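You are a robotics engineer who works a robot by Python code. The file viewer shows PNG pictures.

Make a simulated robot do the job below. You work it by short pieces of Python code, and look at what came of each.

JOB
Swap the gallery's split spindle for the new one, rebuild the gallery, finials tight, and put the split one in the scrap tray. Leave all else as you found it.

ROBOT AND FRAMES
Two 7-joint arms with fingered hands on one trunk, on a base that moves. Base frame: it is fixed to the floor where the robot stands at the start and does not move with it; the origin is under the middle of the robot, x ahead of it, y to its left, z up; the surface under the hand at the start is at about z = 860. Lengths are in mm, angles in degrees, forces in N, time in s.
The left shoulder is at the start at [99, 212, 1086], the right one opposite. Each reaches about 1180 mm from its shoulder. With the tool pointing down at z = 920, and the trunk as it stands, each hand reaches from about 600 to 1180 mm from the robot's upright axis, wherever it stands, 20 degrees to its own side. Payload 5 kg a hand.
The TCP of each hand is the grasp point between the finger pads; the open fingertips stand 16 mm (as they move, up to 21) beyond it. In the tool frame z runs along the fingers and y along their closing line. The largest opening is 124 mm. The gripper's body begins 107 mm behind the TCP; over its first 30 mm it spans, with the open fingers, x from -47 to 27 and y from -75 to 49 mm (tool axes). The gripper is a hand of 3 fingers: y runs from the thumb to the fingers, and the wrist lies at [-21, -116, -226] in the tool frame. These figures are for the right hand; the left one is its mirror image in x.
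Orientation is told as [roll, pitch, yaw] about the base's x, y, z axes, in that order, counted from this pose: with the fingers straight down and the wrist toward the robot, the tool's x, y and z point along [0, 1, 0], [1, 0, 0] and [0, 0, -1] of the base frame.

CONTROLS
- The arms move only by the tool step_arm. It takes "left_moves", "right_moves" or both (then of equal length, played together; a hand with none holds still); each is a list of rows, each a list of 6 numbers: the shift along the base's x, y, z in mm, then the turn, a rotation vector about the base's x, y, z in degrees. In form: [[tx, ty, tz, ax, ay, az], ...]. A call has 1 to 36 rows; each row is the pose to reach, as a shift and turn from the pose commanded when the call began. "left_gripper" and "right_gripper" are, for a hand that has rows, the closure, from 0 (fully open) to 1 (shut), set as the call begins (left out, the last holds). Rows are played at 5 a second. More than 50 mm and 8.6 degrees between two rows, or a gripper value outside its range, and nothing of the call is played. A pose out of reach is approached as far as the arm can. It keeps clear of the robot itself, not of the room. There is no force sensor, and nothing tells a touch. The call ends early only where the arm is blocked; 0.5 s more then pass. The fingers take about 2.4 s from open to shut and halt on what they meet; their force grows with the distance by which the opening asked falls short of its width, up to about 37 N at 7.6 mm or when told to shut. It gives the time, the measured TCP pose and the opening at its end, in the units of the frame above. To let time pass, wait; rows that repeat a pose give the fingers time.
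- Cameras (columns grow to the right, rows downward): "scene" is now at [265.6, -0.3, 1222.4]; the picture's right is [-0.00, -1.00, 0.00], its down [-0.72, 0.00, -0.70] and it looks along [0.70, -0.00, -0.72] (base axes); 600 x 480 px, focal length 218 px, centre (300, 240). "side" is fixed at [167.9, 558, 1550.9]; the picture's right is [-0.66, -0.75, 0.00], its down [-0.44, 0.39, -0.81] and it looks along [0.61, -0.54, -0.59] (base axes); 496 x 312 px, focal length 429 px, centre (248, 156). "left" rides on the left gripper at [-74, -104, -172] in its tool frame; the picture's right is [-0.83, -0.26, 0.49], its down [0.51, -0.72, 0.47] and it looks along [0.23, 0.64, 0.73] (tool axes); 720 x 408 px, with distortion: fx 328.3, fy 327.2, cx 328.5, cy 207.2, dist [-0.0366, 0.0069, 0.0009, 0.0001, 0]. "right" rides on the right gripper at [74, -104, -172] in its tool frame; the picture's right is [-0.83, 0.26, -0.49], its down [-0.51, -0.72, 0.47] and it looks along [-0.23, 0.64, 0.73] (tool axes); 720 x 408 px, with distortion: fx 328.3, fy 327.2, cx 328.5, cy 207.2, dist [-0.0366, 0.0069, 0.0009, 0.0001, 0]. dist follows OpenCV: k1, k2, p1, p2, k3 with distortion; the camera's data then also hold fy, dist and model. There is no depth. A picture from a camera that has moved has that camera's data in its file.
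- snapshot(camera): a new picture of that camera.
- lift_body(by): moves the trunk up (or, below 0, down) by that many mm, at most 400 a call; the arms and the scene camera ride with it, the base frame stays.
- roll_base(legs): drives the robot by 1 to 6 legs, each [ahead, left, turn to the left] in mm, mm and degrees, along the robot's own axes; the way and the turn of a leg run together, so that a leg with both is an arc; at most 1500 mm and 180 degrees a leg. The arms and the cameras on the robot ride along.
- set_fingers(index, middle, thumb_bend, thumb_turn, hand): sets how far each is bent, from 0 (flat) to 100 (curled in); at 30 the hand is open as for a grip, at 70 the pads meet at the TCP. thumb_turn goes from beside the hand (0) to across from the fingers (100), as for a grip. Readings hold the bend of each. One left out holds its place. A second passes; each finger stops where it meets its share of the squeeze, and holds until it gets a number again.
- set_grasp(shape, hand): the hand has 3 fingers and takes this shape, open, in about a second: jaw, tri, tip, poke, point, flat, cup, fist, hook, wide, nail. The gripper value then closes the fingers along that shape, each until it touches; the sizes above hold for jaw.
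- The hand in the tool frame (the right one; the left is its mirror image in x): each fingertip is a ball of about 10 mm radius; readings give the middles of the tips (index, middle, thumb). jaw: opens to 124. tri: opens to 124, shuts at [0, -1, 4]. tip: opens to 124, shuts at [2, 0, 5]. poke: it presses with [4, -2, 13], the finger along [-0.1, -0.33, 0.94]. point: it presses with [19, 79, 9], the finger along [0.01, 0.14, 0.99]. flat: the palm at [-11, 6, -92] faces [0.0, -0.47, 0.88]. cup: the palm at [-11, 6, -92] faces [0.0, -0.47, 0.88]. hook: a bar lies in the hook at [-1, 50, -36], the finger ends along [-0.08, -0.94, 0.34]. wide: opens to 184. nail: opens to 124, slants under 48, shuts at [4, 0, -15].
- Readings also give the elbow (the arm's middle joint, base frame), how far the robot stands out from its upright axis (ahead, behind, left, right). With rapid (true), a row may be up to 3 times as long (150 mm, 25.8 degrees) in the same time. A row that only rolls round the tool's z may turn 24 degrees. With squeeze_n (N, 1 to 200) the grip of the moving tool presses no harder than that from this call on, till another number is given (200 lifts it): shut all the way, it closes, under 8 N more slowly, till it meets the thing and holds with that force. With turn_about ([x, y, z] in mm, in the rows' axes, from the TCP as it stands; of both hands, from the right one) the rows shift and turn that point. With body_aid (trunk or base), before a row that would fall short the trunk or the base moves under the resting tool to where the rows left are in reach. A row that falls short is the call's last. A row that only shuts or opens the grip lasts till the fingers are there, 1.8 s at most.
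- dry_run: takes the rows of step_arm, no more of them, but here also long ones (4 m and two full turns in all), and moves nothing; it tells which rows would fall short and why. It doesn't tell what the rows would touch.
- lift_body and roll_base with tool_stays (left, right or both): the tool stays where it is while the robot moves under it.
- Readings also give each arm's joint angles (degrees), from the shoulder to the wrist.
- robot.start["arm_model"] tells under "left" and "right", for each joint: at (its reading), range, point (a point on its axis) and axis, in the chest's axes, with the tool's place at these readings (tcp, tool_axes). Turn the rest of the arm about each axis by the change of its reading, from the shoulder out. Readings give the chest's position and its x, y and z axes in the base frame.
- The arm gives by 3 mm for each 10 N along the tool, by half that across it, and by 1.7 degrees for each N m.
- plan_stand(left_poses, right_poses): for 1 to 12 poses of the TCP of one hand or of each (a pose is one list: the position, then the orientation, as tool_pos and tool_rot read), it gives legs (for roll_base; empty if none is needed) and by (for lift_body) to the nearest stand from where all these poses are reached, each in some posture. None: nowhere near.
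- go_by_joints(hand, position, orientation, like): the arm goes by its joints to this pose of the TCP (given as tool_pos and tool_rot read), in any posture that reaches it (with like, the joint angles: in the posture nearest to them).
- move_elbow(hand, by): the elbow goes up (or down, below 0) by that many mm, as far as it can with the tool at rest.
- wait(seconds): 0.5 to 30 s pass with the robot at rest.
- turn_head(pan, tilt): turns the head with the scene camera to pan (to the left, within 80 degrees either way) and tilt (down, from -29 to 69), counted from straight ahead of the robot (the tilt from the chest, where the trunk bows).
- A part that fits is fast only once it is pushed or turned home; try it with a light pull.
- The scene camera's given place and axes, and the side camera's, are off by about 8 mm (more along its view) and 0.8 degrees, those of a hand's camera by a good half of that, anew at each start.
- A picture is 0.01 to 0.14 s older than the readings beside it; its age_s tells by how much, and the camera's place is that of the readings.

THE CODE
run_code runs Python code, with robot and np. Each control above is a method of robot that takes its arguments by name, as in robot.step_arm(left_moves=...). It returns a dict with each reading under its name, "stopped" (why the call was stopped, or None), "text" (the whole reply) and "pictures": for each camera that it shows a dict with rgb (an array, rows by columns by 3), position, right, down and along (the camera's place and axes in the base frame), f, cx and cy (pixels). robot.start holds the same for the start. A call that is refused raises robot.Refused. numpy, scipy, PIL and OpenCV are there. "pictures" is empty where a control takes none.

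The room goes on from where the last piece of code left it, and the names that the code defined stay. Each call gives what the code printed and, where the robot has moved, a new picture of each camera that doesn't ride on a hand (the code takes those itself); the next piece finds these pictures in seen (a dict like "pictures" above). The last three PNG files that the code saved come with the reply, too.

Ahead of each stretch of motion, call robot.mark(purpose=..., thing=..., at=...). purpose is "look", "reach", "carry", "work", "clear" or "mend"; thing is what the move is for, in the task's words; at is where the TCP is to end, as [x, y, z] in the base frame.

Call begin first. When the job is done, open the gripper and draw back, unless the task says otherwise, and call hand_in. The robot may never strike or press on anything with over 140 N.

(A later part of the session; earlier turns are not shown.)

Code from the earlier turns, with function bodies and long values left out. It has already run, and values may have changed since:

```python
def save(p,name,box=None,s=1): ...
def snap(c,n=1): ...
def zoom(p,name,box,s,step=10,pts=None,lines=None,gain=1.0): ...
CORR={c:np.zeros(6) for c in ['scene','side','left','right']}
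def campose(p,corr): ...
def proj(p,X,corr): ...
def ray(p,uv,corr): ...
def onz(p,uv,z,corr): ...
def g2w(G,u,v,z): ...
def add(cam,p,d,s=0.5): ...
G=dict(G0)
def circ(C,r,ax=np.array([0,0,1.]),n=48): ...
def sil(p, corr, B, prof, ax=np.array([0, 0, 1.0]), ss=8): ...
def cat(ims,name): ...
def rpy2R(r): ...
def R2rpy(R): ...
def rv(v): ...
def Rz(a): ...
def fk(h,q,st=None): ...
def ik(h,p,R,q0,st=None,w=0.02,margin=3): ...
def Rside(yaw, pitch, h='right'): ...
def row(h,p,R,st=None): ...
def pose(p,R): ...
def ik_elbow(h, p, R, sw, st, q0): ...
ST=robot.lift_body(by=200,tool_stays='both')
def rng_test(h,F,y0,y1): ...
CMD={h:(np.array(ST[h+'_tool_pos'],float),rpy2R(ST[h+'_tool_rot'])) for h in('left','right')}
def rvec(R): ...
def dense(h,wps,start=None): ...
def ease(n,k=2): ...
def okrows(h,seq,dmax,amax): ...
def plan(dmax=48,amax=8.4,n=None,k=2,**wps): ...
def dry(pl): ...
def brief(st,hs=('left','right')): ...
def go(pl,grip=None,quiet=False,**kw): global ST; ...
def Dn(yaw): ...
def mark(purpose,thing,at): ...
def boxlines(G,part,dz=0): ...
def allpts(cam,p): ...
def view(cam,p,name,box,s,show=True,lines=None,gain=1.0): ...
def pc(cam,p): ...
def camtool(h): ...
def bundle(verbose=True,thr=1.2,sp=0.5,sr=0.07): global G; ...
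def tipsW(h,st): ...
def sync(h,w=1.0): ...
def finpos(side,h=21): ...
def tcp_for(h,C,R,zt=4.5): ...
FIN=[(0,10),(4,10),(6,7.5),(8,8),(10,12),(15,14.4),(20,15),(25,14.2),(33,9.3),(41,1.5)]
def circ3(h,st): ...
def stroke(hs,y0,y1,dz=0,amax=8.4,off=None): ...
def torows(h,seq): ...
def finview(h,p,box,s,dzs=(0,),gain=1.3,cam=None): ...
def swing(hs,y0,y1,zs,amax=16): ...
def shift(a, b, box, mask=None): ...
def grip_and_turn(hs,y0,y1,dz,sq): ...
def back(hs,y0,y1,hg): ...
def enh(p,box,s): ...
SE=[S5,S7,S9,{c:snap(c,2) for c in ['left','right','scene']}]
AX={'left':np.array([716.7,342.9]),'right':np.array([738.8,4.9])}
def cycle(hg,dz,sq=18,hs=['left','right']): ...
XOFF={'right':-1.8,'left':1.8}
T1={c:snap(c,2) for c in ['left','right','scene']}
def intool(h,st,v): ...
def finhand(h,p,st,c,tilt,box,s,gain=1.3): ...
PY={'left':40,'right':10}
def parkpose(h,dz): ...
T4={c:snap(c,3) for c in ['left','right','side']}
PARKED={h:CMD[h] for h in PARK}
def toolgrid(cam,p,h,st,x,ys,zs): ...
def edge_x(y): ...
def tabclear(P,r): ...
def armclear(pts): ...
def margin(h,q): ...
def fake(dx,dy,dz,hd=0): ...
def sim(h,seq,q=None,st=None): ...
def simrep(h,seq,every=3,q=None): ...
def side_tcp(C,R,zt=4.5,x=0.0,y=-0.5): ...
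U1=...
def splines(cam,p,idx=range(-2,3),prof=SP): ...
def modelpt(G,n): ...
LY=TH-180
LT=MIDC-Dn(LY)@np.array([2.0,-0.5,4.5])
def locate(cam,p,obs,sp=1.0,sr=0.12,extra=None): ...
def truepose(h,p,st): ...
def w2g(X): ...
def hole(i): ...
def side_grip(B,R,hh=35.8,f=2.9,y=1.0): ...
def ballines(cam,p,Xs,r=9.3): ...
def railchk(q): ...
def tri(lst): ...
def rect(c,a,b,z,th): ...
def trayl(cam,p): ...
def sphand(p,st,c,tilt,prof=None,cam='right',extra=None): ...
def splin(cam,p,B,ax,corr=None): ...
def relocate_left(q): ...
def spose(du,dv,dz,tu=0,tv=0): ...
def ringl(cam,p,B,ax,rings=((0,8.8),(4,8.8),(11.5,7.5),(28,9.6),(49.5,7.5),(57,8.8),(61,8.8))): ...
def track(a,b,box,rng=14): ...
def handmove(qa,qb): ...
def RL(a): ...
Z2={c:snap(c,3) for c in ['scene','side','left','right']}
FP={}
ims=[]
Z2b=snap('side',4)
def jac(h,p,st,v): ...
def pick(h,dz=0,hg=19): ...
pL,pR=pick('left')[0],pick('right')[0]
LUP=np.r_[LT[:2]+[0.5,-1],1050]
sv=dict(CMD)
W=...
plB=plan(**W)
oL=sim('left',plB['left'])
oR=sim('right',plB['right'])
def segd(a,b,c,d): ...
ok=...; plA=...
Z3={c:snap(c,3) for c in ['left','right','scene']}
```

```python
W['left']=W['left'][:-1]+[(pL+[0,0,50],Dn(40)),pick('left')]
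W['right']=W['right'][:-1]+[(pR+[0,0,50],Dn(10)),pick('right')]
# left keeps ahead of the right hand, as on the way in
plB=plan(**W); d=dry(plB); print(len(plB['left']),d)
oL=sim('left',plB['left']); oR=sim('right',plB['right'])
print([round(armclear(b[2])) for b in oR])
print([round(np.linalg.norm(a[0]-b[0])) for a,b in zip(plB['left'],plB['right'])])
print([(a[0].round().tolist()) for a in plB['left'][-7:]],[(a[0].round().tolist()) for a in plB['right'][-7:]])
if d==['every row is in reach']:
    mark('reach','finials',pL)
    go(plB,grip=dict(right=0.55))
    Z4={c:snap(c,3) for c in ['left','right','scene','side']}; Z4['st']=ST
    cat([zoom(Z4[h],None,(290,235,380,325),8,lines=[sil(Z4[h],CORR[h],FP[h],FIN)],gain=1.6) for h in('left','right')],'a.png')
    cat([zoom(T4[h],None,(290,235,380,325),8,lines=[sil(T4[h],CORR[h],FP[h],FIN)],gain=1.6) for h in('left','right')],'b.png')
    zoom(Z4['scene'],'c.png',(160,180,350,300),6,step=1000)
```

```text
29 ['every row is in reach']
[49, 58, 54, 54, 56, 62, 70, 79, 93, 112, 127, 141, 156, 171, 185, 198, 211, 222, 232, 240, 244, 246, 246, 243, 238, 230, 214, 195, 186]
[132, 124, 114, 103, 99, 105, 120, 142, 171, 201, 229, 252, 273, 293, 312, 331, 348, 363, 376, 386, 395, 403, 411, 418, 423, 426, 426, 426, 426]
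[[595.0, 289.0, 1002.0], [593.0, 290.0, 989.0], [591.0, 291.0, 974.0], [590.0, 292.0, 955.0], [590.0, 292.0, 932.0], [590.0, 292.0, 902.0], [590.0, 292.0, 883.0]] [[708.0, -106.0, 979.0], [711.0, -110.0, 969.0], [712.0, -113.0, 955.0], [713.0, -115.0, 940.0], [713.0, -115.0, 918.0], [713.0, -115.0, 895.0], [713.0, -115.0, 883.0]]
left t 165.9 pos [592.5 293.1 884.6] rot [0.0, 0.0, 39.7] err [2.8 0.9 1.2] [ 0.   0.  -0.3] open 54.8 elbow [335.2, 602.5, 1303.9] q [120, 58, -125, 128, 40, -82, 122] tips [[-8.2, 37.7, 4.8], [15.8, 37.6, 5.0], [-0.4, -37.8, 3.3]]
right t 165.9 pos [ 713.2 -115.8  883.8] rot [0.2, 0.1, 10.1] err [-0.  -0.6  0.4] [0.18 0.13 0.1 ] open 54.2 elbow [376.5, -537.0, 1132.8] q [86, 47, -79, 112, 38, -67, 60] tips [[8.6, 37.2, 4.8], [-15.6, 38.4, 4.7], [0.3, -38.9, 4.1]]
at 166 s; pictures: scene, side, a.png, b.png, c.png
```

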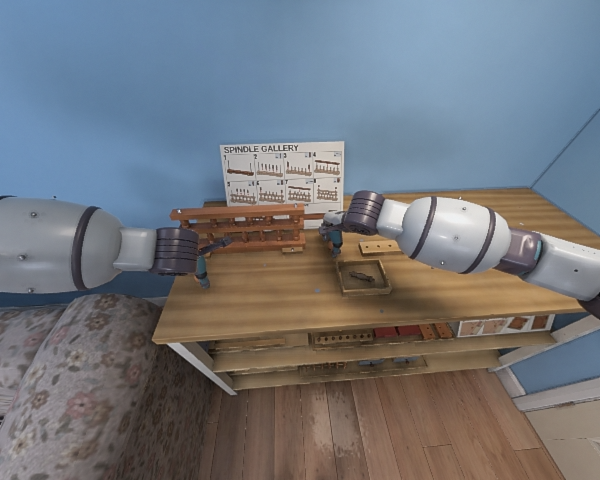

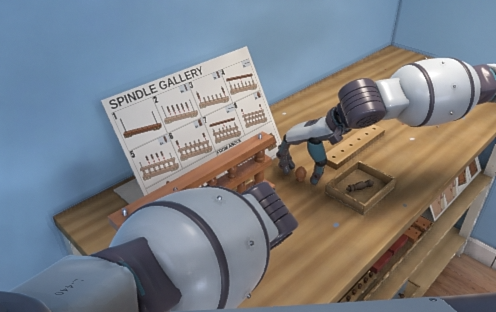

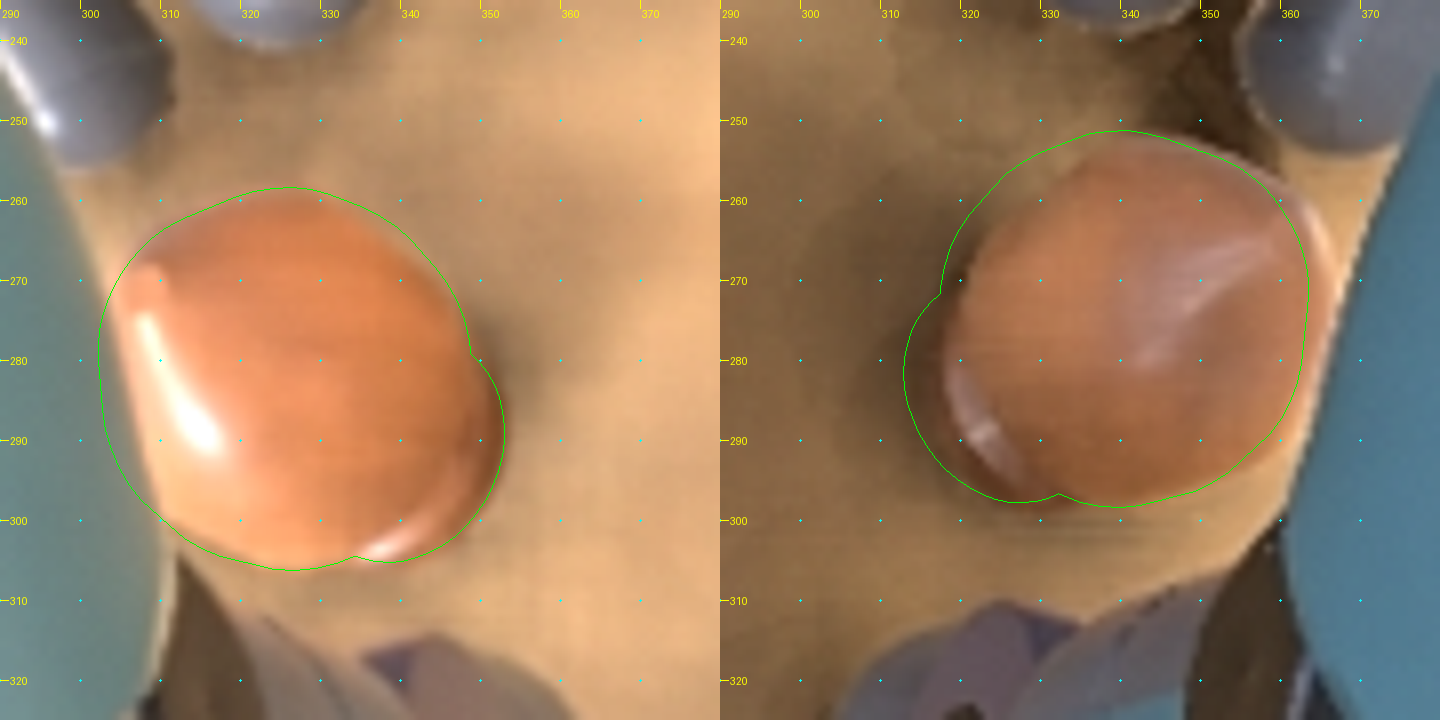

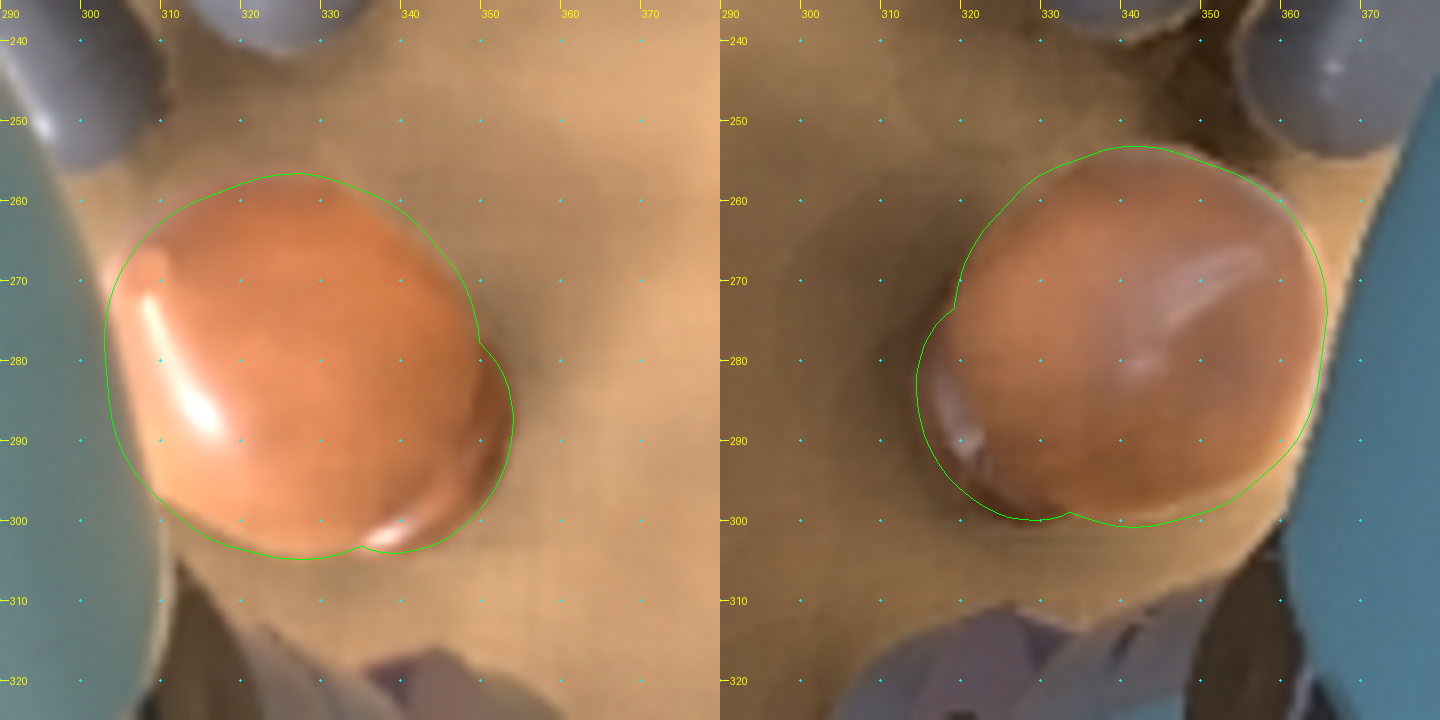

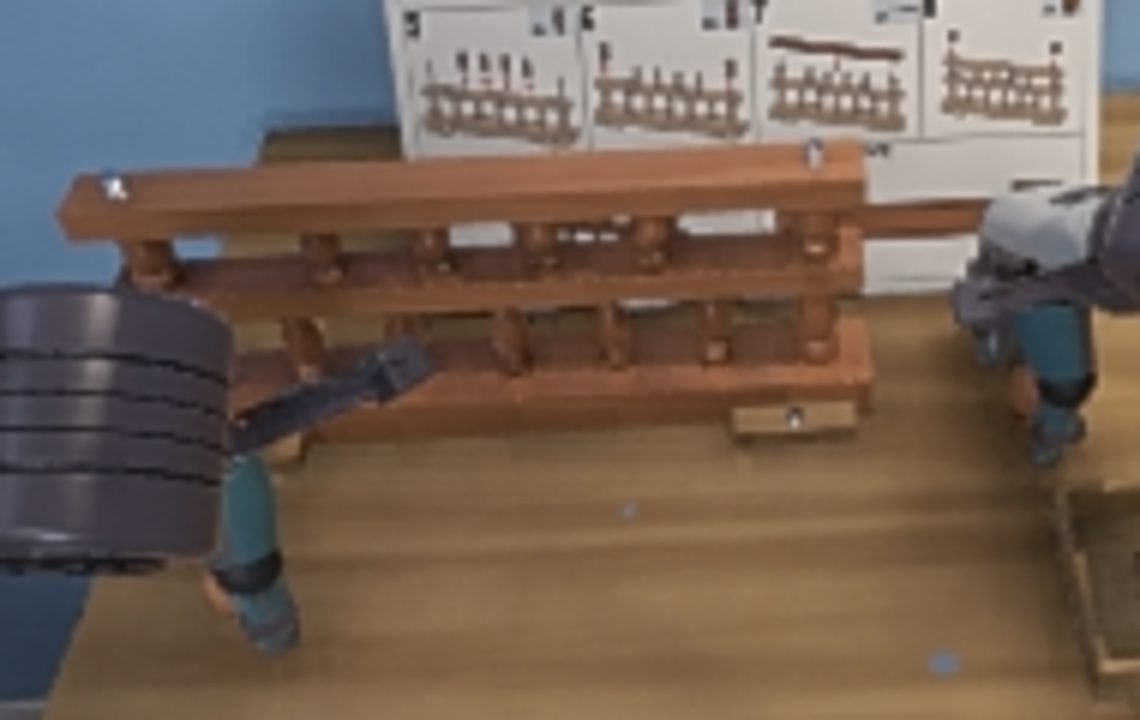

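```python
CMD['left']=(CMD['left'][0]+[2.2,0.4,0.2],CMD['left'][1])
tl=CMD['left'][0]+[-2.8,-0.8,-1.0]; tr=CMD['right'][0]+[1.3,-1.1,-0.4]
mark('reach','finials',tl)
go({'left':[(tl,CMD['left'][1])],'right':[(tr,CMD['right'][1])]},grip=dict(left=1,right=1),squeeze_n=10)
Z5={c:snap(c,3) for c in ['left','right']}; Z5['st']=ST
for h in('left','right'): print(h,circ3(h,ST),ST[h+'_bend'])
cat([zoom(Z5[h],None,(290,225,380,325),8,lines=[sil(Z5[h],CORR[h],FP[h],FIN)],gain=1.6) for h in('left','right')],'a.png')
```

```text
left t 166.6 pos [589.2 291.5 883. ] rot [0.0, 0.0, 39.7] err [ 0.1 -0.3  0.4] [ 0.   0.  -0.3] open 44.5 elbow [337.1, 601.7, 1294.0] q [118, 58, -123, 128, 40, -83, 122] tips [[-8.0, 31.0, 4.5], [15.7, 30.4, 4.8], [-0.2, -32.5, 4.3]]
right t 166.6 pos [ 714.8 -116.1  882.9] rot [0.2, 0.1, 10.1] err [ 0.3  0.2 -0.1] [0.18 0.13 0.1 ] open 45.4 elbow [374.0, -535.8, 1136.1] q [85, 47, -79, 111, 38, -67, 60] tips [[8.4, 31.7, 6.3], [-16.4, 32.1, 4.1], [0.1, -31.0, 3.9]]
left (array([3.1, 0.1]), np.float64(32.8), array([587.3, 294. , 878.5])) [56.0, 56.0, 55.0, 100.0]
right (array([-4.5,  1.5]), np.float64(32.8), array([ 717.1, -120.2,  878.1])) [56.0, 56.0, 54.0, 100.0]
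at 167 s; pictures: scene, side, a.png
```

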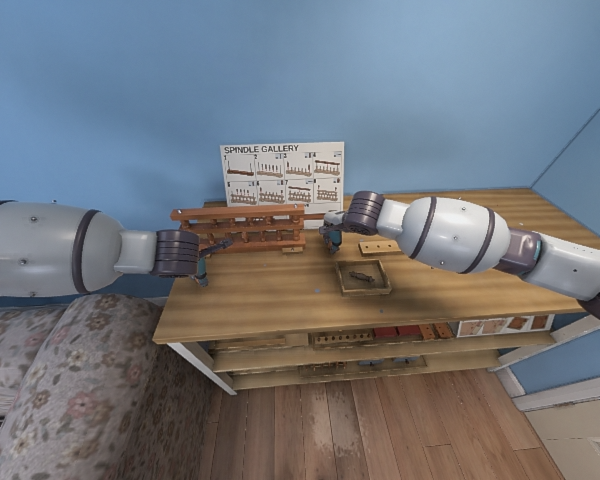

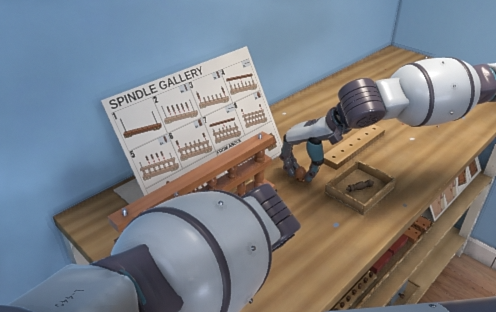

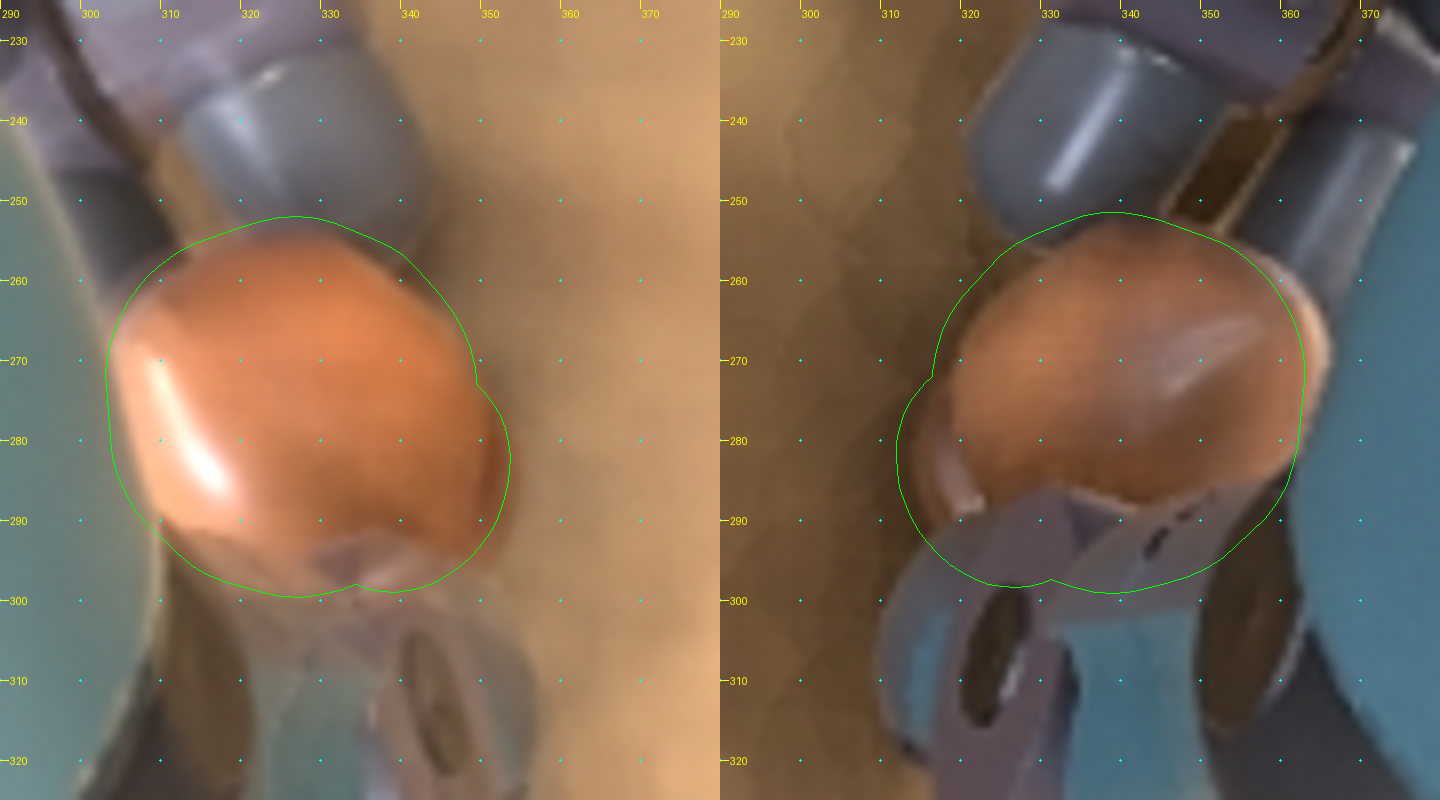

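```python
Z5={c:snap(c,3) for c in ['left','right']}; Z5['st']=ST
r=robot.dry_run(left_moves=[[0,0,5,0,0,0]],right_moves=[[0,0,5,0,0,0]]); print(r['text']); print(r.keys())
cat([zoom(Z5[h],None,(290,225,380,325),8,lines=[sil(Z5[h],CORR[h],FP[h],FIN)],gain=1.6) for h in('left','right')],'a.png')
cat([zoom(T1[h],None,(290,225,380,325),8,gain=1.6) for h in('left','right')],'b.png')
```

```text
every row is in reach
left fingertips at the last pose, as now bent (base frame): [[610.0, 298.0, 882.0], [593.0, 314.0, 882.0], [571.0, 276.0, 883.0]]
right fingertips at the last pose, as now bent (base frame): [[733.0, -104.0, 883.0], [738.0, -129.0, 884.0], [693.0, -120.0, 884.0]]
dict_keys(['stopped', 'text', 'every row is in reach', 'left fingertips at the last pose, as now bent (base frame)', 'right fingertips at the last pose, as now bent (base frame)', 'pictures'])
at 167 s; pictures: scene, side, a.png, b.png
```

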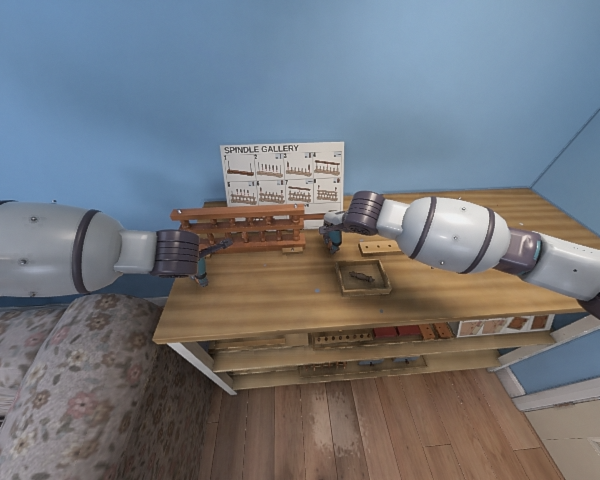

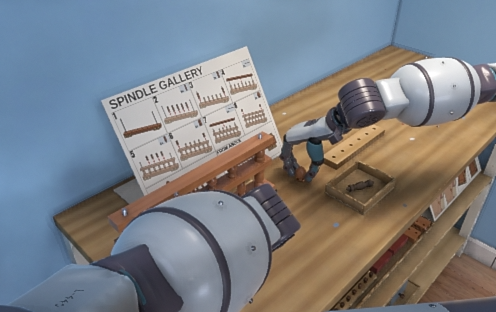

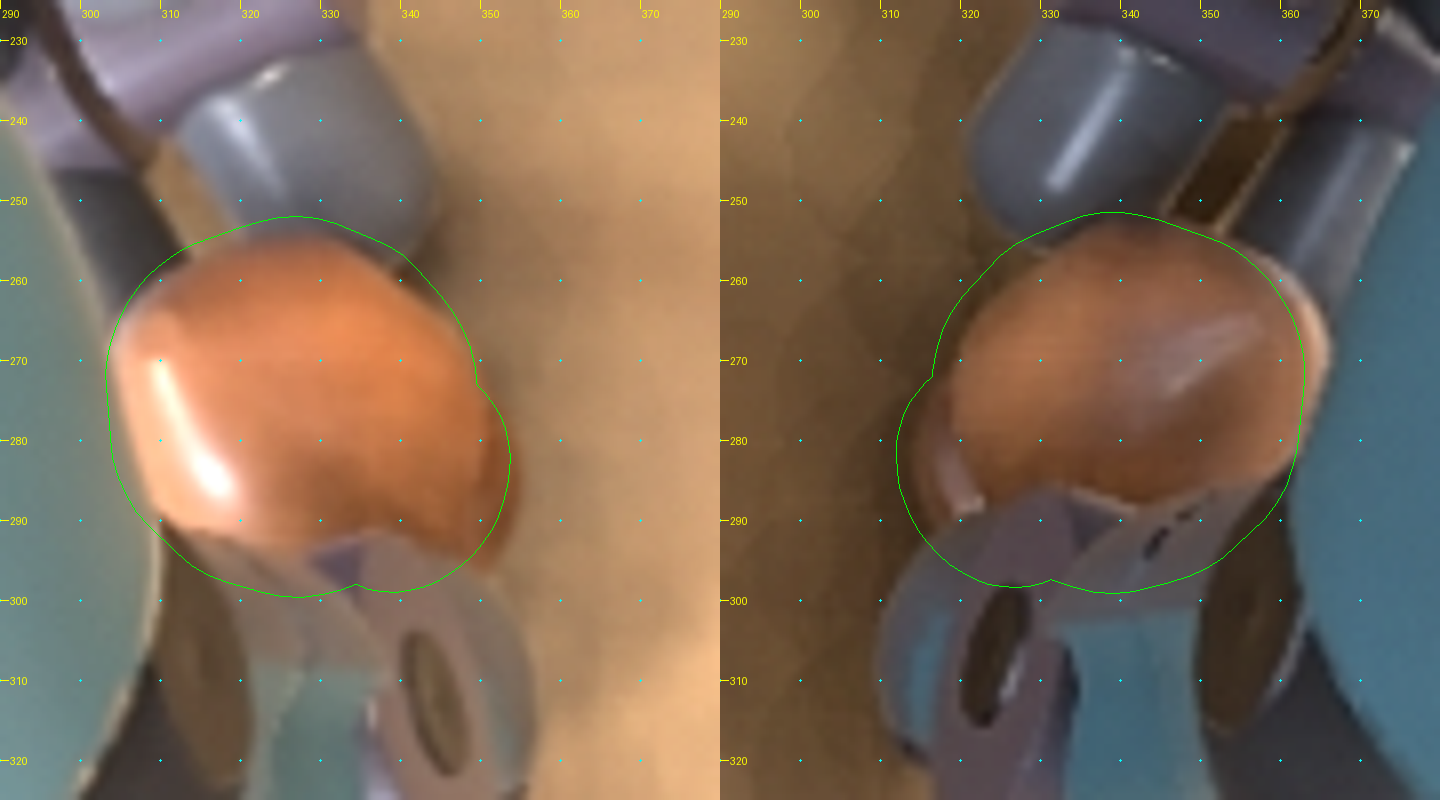

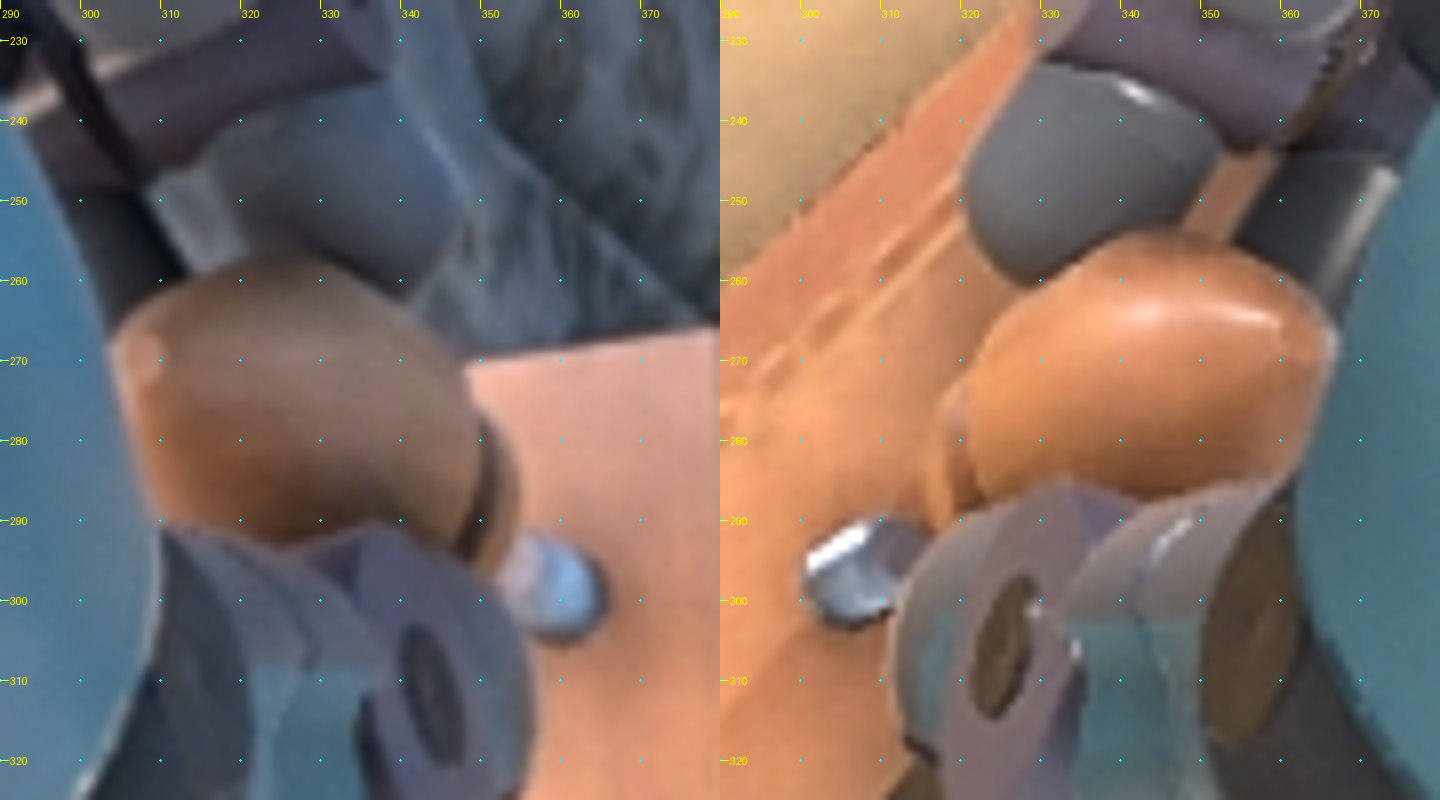

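```python
def over(h,z,yaw=115,o=None): 
    o=np.array([XOFF[h],-0.5,0]) if o is None else np.r_[o,0]
    return np.r_[AX[h],z]-Dn(yaw)@o,Dn(yaw)
W={'left':[(CMD['left'][0]+[0,0,25],Dn(41)),(CMD['left'][0]+[6,2,135],Dn(62)),([660,322,1088],Dn(95)),over('left',1081)],
   'right':[(CMD['right'][0]+[0,0,25],Dn(11)),(CMD['right'][0]+[1,4,145],Dn(32)),([728,-60,1088],Dn(75)),over('right',1081,o=[-2.8,0])]}
pl=plan(**W); d=dry(pl); print(len(pl['left']),d)
print([a[0].round().tolist() for a in pl['left']]); print([a[0].round().tolist() for a in pl['right']])
if d==['every row is in reach']:
    mark('carry','finials',pl['left'][-1][0])
    go(pl)
    Z6={c:snap(c,4) for c in ['left','right','scene','side']}; Z6['st']=ST
    for h in('left','right'): print(h,circ3(h,ST),circ3(h,T1['st']),ST[h+'_bend'])
    cat([zoom(q['left'],None,(290,235,400,345),6,gain=1.4) for q in (T1,Z6)],'a.png')
    cat([zoom(q['right'],None,(265,235,375,345),6,gain=1.2) for q in (T1,Z6)],'b.png')
    cat([zoom(Z6['scene'],None,(150,175,200,230),12),zoom(Z6['scene'],None,(270,170,320,225),12)],'c.png')
```

```text
18 ['every row is in reach']
[[589.0, 292.0, 892.0], [589.0, 292.0, 911.0], [590.0, 292.0, 939.0], [591.0, 292.0, 968.0], [593.0, 293.0, 994.0], [595.0, 294.0, 1015.0], [598.0, 295.0, 1030.0], [605.0, 298.0, 1045.0], [614.0, 302.0, 1059.0], [625.0, 307.0, 1071.0], [637.0, 312.0, 1080.0], [649.0, 317.0, 1086.0], [661.0, 322.0, 1088.0], [674.0, 327.0, 1088.0], [687.0, 333.0, 1087.0], [702.0, 338.0, 1085.0], [713.0, 342.0, 1083.0], [718.0, 344.0, 1081.0]]
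[[715.0, -116.0, 896.0], [715.0, -116.0, 923.0], [715.0, -115.0, 968.0], [715.0, -114.0, 1009.0], [716.0, -112.0, 1032.0], [717.0, -107.0, 1047.0], [719.0, -100.0, 1061.0], [721.0, -91.0, 1072.0], [724.0, -81.0, 1080.0], [726.0, -71.0, 1086.0], [728.0, -61.0, 1088.0], [729.0, -51.0, 1088.0], [731.0, -41.0, 1088.0], [732.0, -31.0, 1087.0], [734.0, -20.0, 1086.0], [735.0, -8.0, 1084.0], [736.0, -0.0, 1082.0], [736.0, 4.0, 1081.0]]
left t 171.5 pos [ 716.9  344.4 1080.3] rot [0.2, -0.1, 114.8] err [-1.2  0.3 -0.7] [ 0.01  0.22 -0.2 ] open 19.0 elbow [419.1, 506.3, 1409.8] q [134, 42, -119, 92, 93, -110, 159] tips [[-9.1, 19.9, 4.6], [16.2, 15.9, 4.5], [0.3, -21.7, 3.2]]
right t 171.5 pos [ 736.5    3.8 1082.7] rot [0.0, -0.1, 115.1] err [0.2 0.1 1.7] [0.09 0.04 0.1 ] open 20.2 elbow [496.3, -396.9, 1217.3] q [101, 27, -70, 79, 111, -86, -63] tips [[8.3, 20.4, 5.1], [-15.8, 19.2, 4.9], [-0.1, -19.7, 2.3]]
left (array([0.8, 0.3]), np.float64(22.0), array([ 716.1,  344.3, 1076.2])) (array([ 1.8, -1.7]), np.float64(22.1), array([ 717.6,  341.6, 1076.7])) [64.0, 66.0, 63.0, 100.0]
right (array([-2.9,  1.8]), np.float64(21.7), array([ 738.3,    6.7, 1078.6])) (array([-5.2, -0.6]), np.float64(22.0), array([ 742.4,    6.4, 1077. ])) [64.0, 63.0, 64.0, 100.0]
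at 172 s; pictures: scene, side, a.png, b.png, c.png
```

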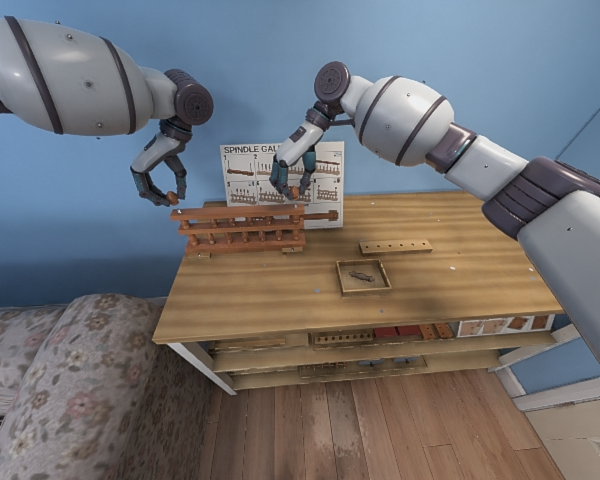

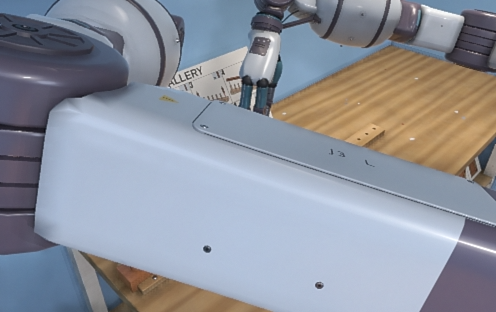

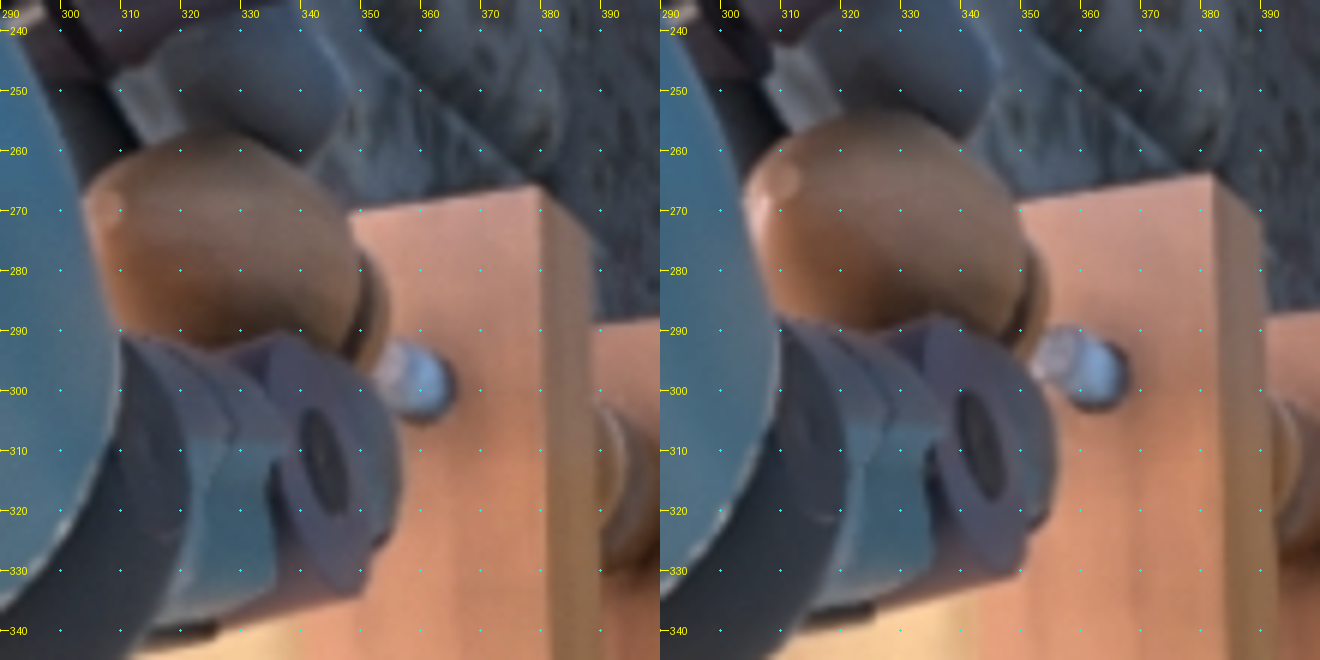

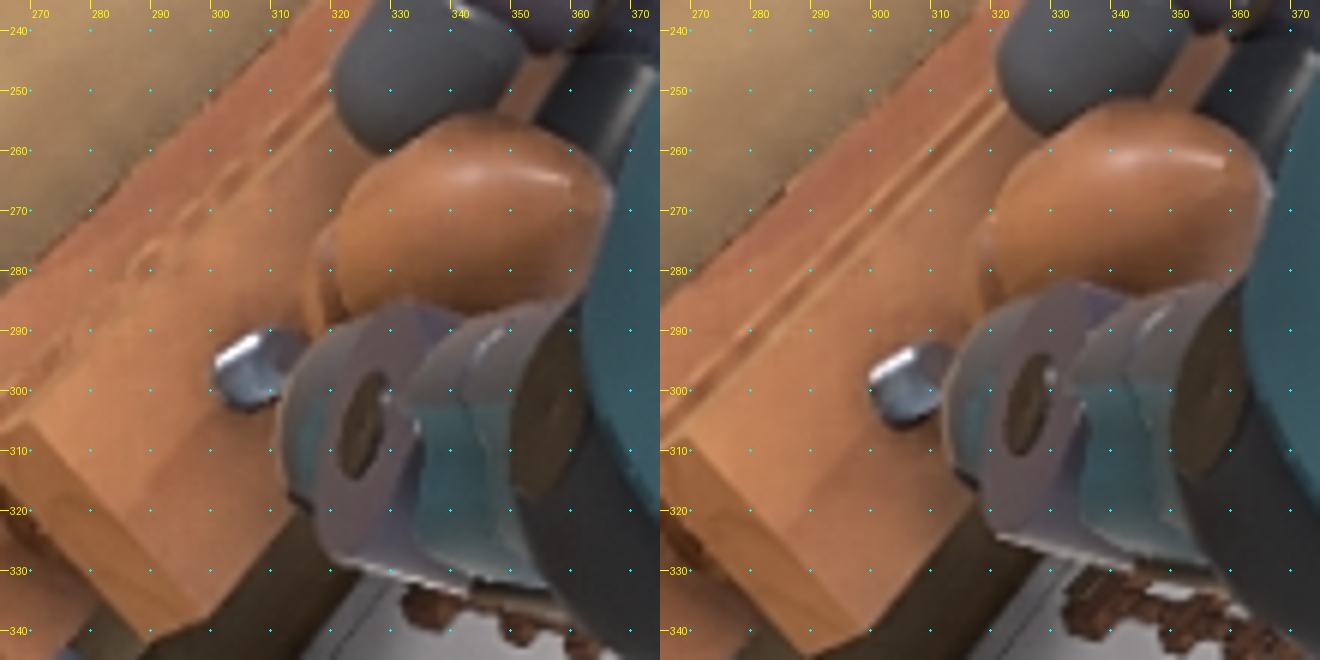

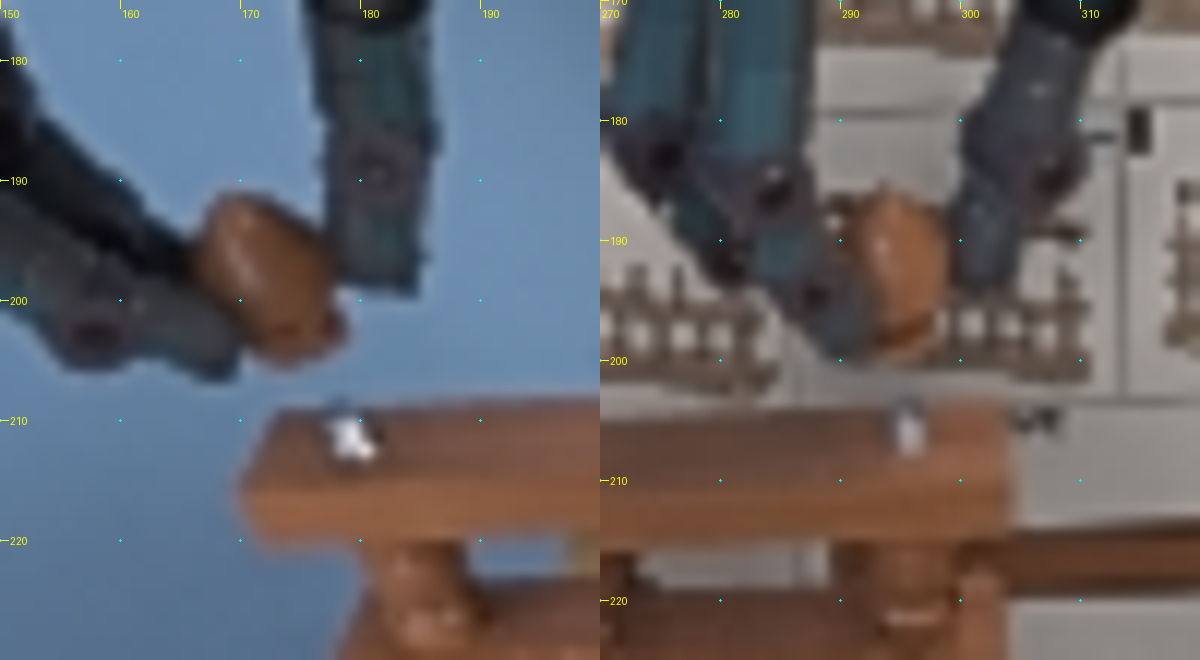

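```python
def rodB(h): return g2w(G,G['Lr']*(1 if h=='left' else -1),0,G['Zt1'])
ROD=[(0,4),(10,4),(12,2.8)]
def ovl(h,p,st,cb,tilt,drod,box,s,gain=1.5):
    R=rpy2R(st[h+'_tool_rot']); ax=R@rv([tilt[0],tilt[1],0])@np.array([0,0,-1.]); B=intool(h,st,cb)
    Rb=rodB(h)+drod
    side=1 if h=='left' else -1
    rail=[g2w(G,side*u,v,G['Zt1'])+drod for u,v in[(120,-G['Wt']),(G['Lt'],-G['Wt']),(G['Lt'],G['Wt']),(120,G['Wt'])]]
    L=[sil(p,CORR[h],B,FIN,ax),proj(p,circ(B+41*ax,1.5,ax),CORR[h]),sil(p,CORR[h],Rb,ROD),proj(p,circ(Rb+[0,0,12],2.8,np.array([0,0,1.])),CORR[h]),proj(p,rail,CORR[h])]
    print(h,'finial base',B.round(1),'axis',ax.round(3),'rod',Rb.round(1),'diff',(Rb-B).round(1))
    return zoom(p,None,box,s,lines=L,gain=gain)
BX={'left':(295,245,395,315),'right':(265,245,375,345)}
ovl('left',Z6['left'],Z6['st'],[1.5,0.3,23],[0,0],np.zeros(3),BX['left'],13).save('a.png')
ovl('right',Z6['right'],Z6['st'],[-2.9,1.5,23],[0,0],np.zeros(3),BX['right'],11,1.2).save('b.png')
```

```text
left finial base [ 715.3  344.  1057.3] axis [ 0.004 -0.     1.   ] rod [ 716.4  342.9 1025.1] diff [  1.1  -1.2 -32.3]
right finial base [ 738.5    6.4 1059.7] axis [ 0.001 -0.002  1.   ] rod [ 738.5    4.3 1025.1] diff [  0.   -2.1 -34.6]
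at 172 s; pictures: a.png, b.png
```

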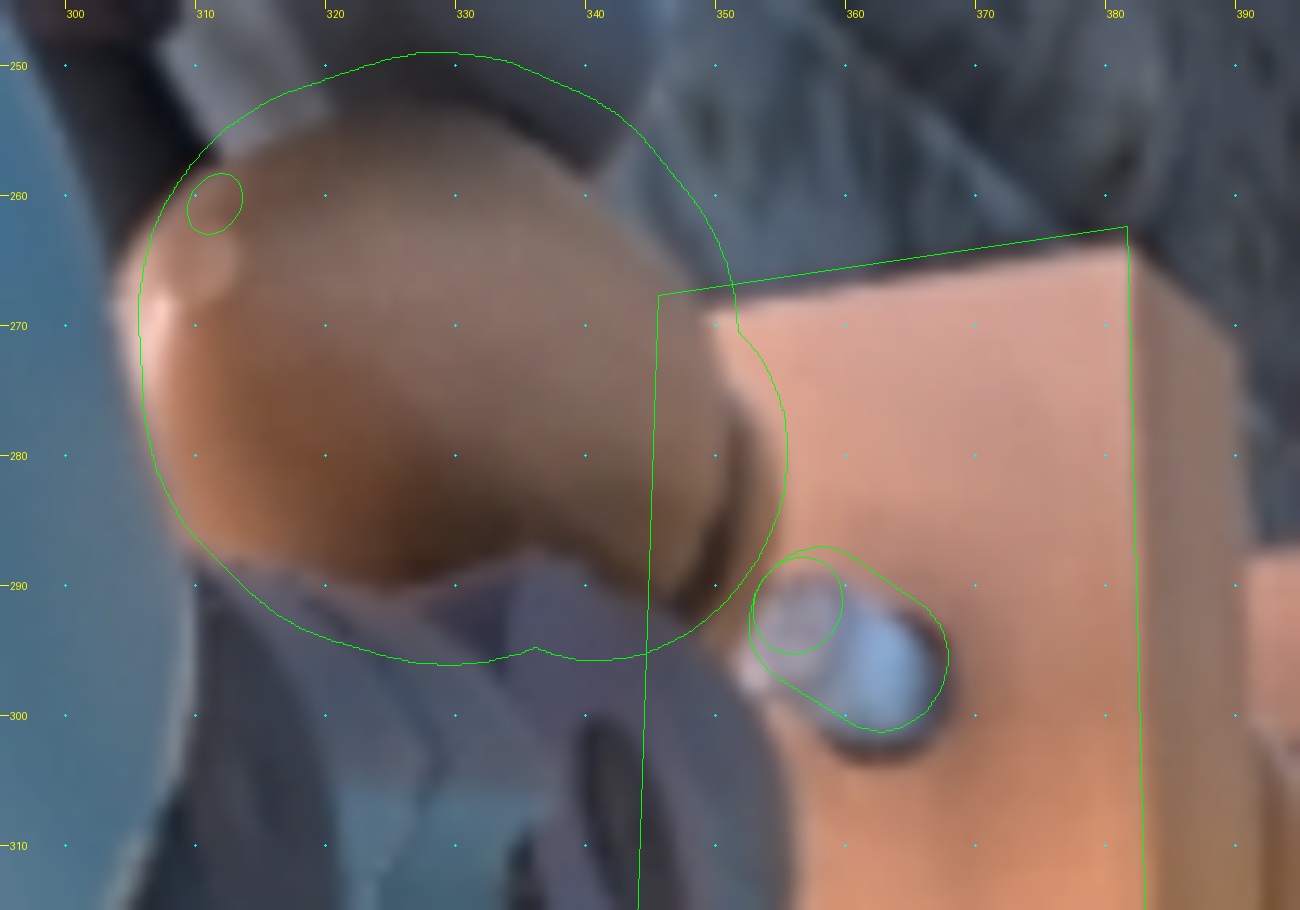

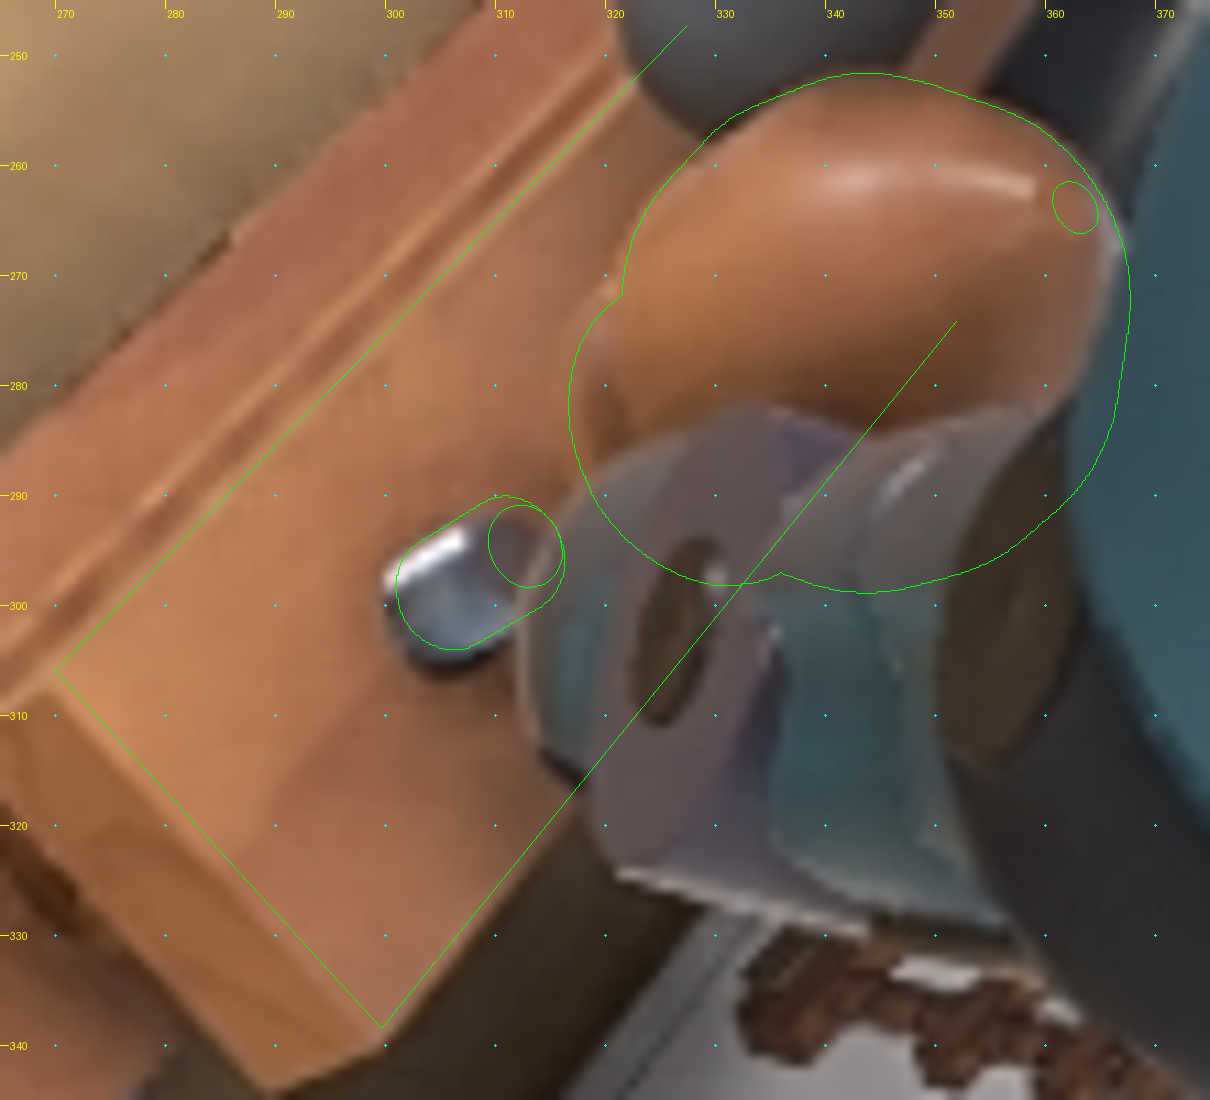

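```python
def pxoff(h,p,X,d):
    u0=proj(p,[X],CORR[h])[0]; J=np.array([proj(p,[X+e],CORR[h])[0]-u0 for e in np.eye(3)[:2]]).T; return np.r_[np.linalg.solve(J,d),0]
dL=pxoff('left',Z6['left'],rodB('left')+[0,0,8],(-0.3,1.7)); dR=pxoff('right',Z6['right'],rodB('right')+[0,0,8],(-0.8,1.2)); print(dL,dR)
a=ovl('left',Z6['left'],Z6['st'],[3.1,-2.1,23],[0,0],dL,(298,245,388,310),8)
b=ovl('right',Z6['right'],Z6['st'],[-3.3,1.0,23],[0,0],dR,(285,245,375,310),8,1.2)
cat([a,b],'a.png')
def onrod(h,p,dz,d,box,s,gain=1.4):
    Rb=rodB(h)+d; side=1 if h=='left' else -1; ax=np.array([0,0,1.])
    rail=[g2w(G,side*u,v,G['Zt1'])+d for u,v in[(120,-G['Wt']),(G['Lt'],-G['Wt']),(G['Lt'],G['Wt']),(120,G['Wt'])]]
    return zoom(p,None,box,s,lines=[sil(p,CORR[h],Rb+[0,0,dz],FIN),proj(p,circ(Rb+[0,0,dz+41],1.5,ax),CORR[h]),proj(p,rail,CORR[h])],gain=gain)
cat([onrod('left',SE[-2]['left'],3.6,np.zeros(3),(290,235,380,335),7),onrod('left',SE[-1]['left'],4,np.zeros(3),(290,235,380,335),7)],'b.png')
cat([onrod('right',SE[-2]['right'],3.6,np.zeros(3),(275,235,375,345),7,1.2),onrod('right',SE[-1]['right'],4,np.zeros(3),(275,235,375,345),7,1.2)],'c.png')
```

```text
[-0.14773418 -1.28601647  0.        ] [ 0.22760527 -1.18673816  0.        ]
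left finial base [ 714.9  341.2 1057.3] axis [ 0.004 -0.     1.   ] rod [ 716.3  341.6 1025.1] diff [  1.4   0.4 -32.3]
right finial base [ 739.     6.1 1059.7] axis [ 0.001 -0.002  1.   ] rod [ 738.7    3.2 1025.1] diff [ -0.3  -3.  -34.6]
at 172 s; pictures: a.png, b.png, c.png
```

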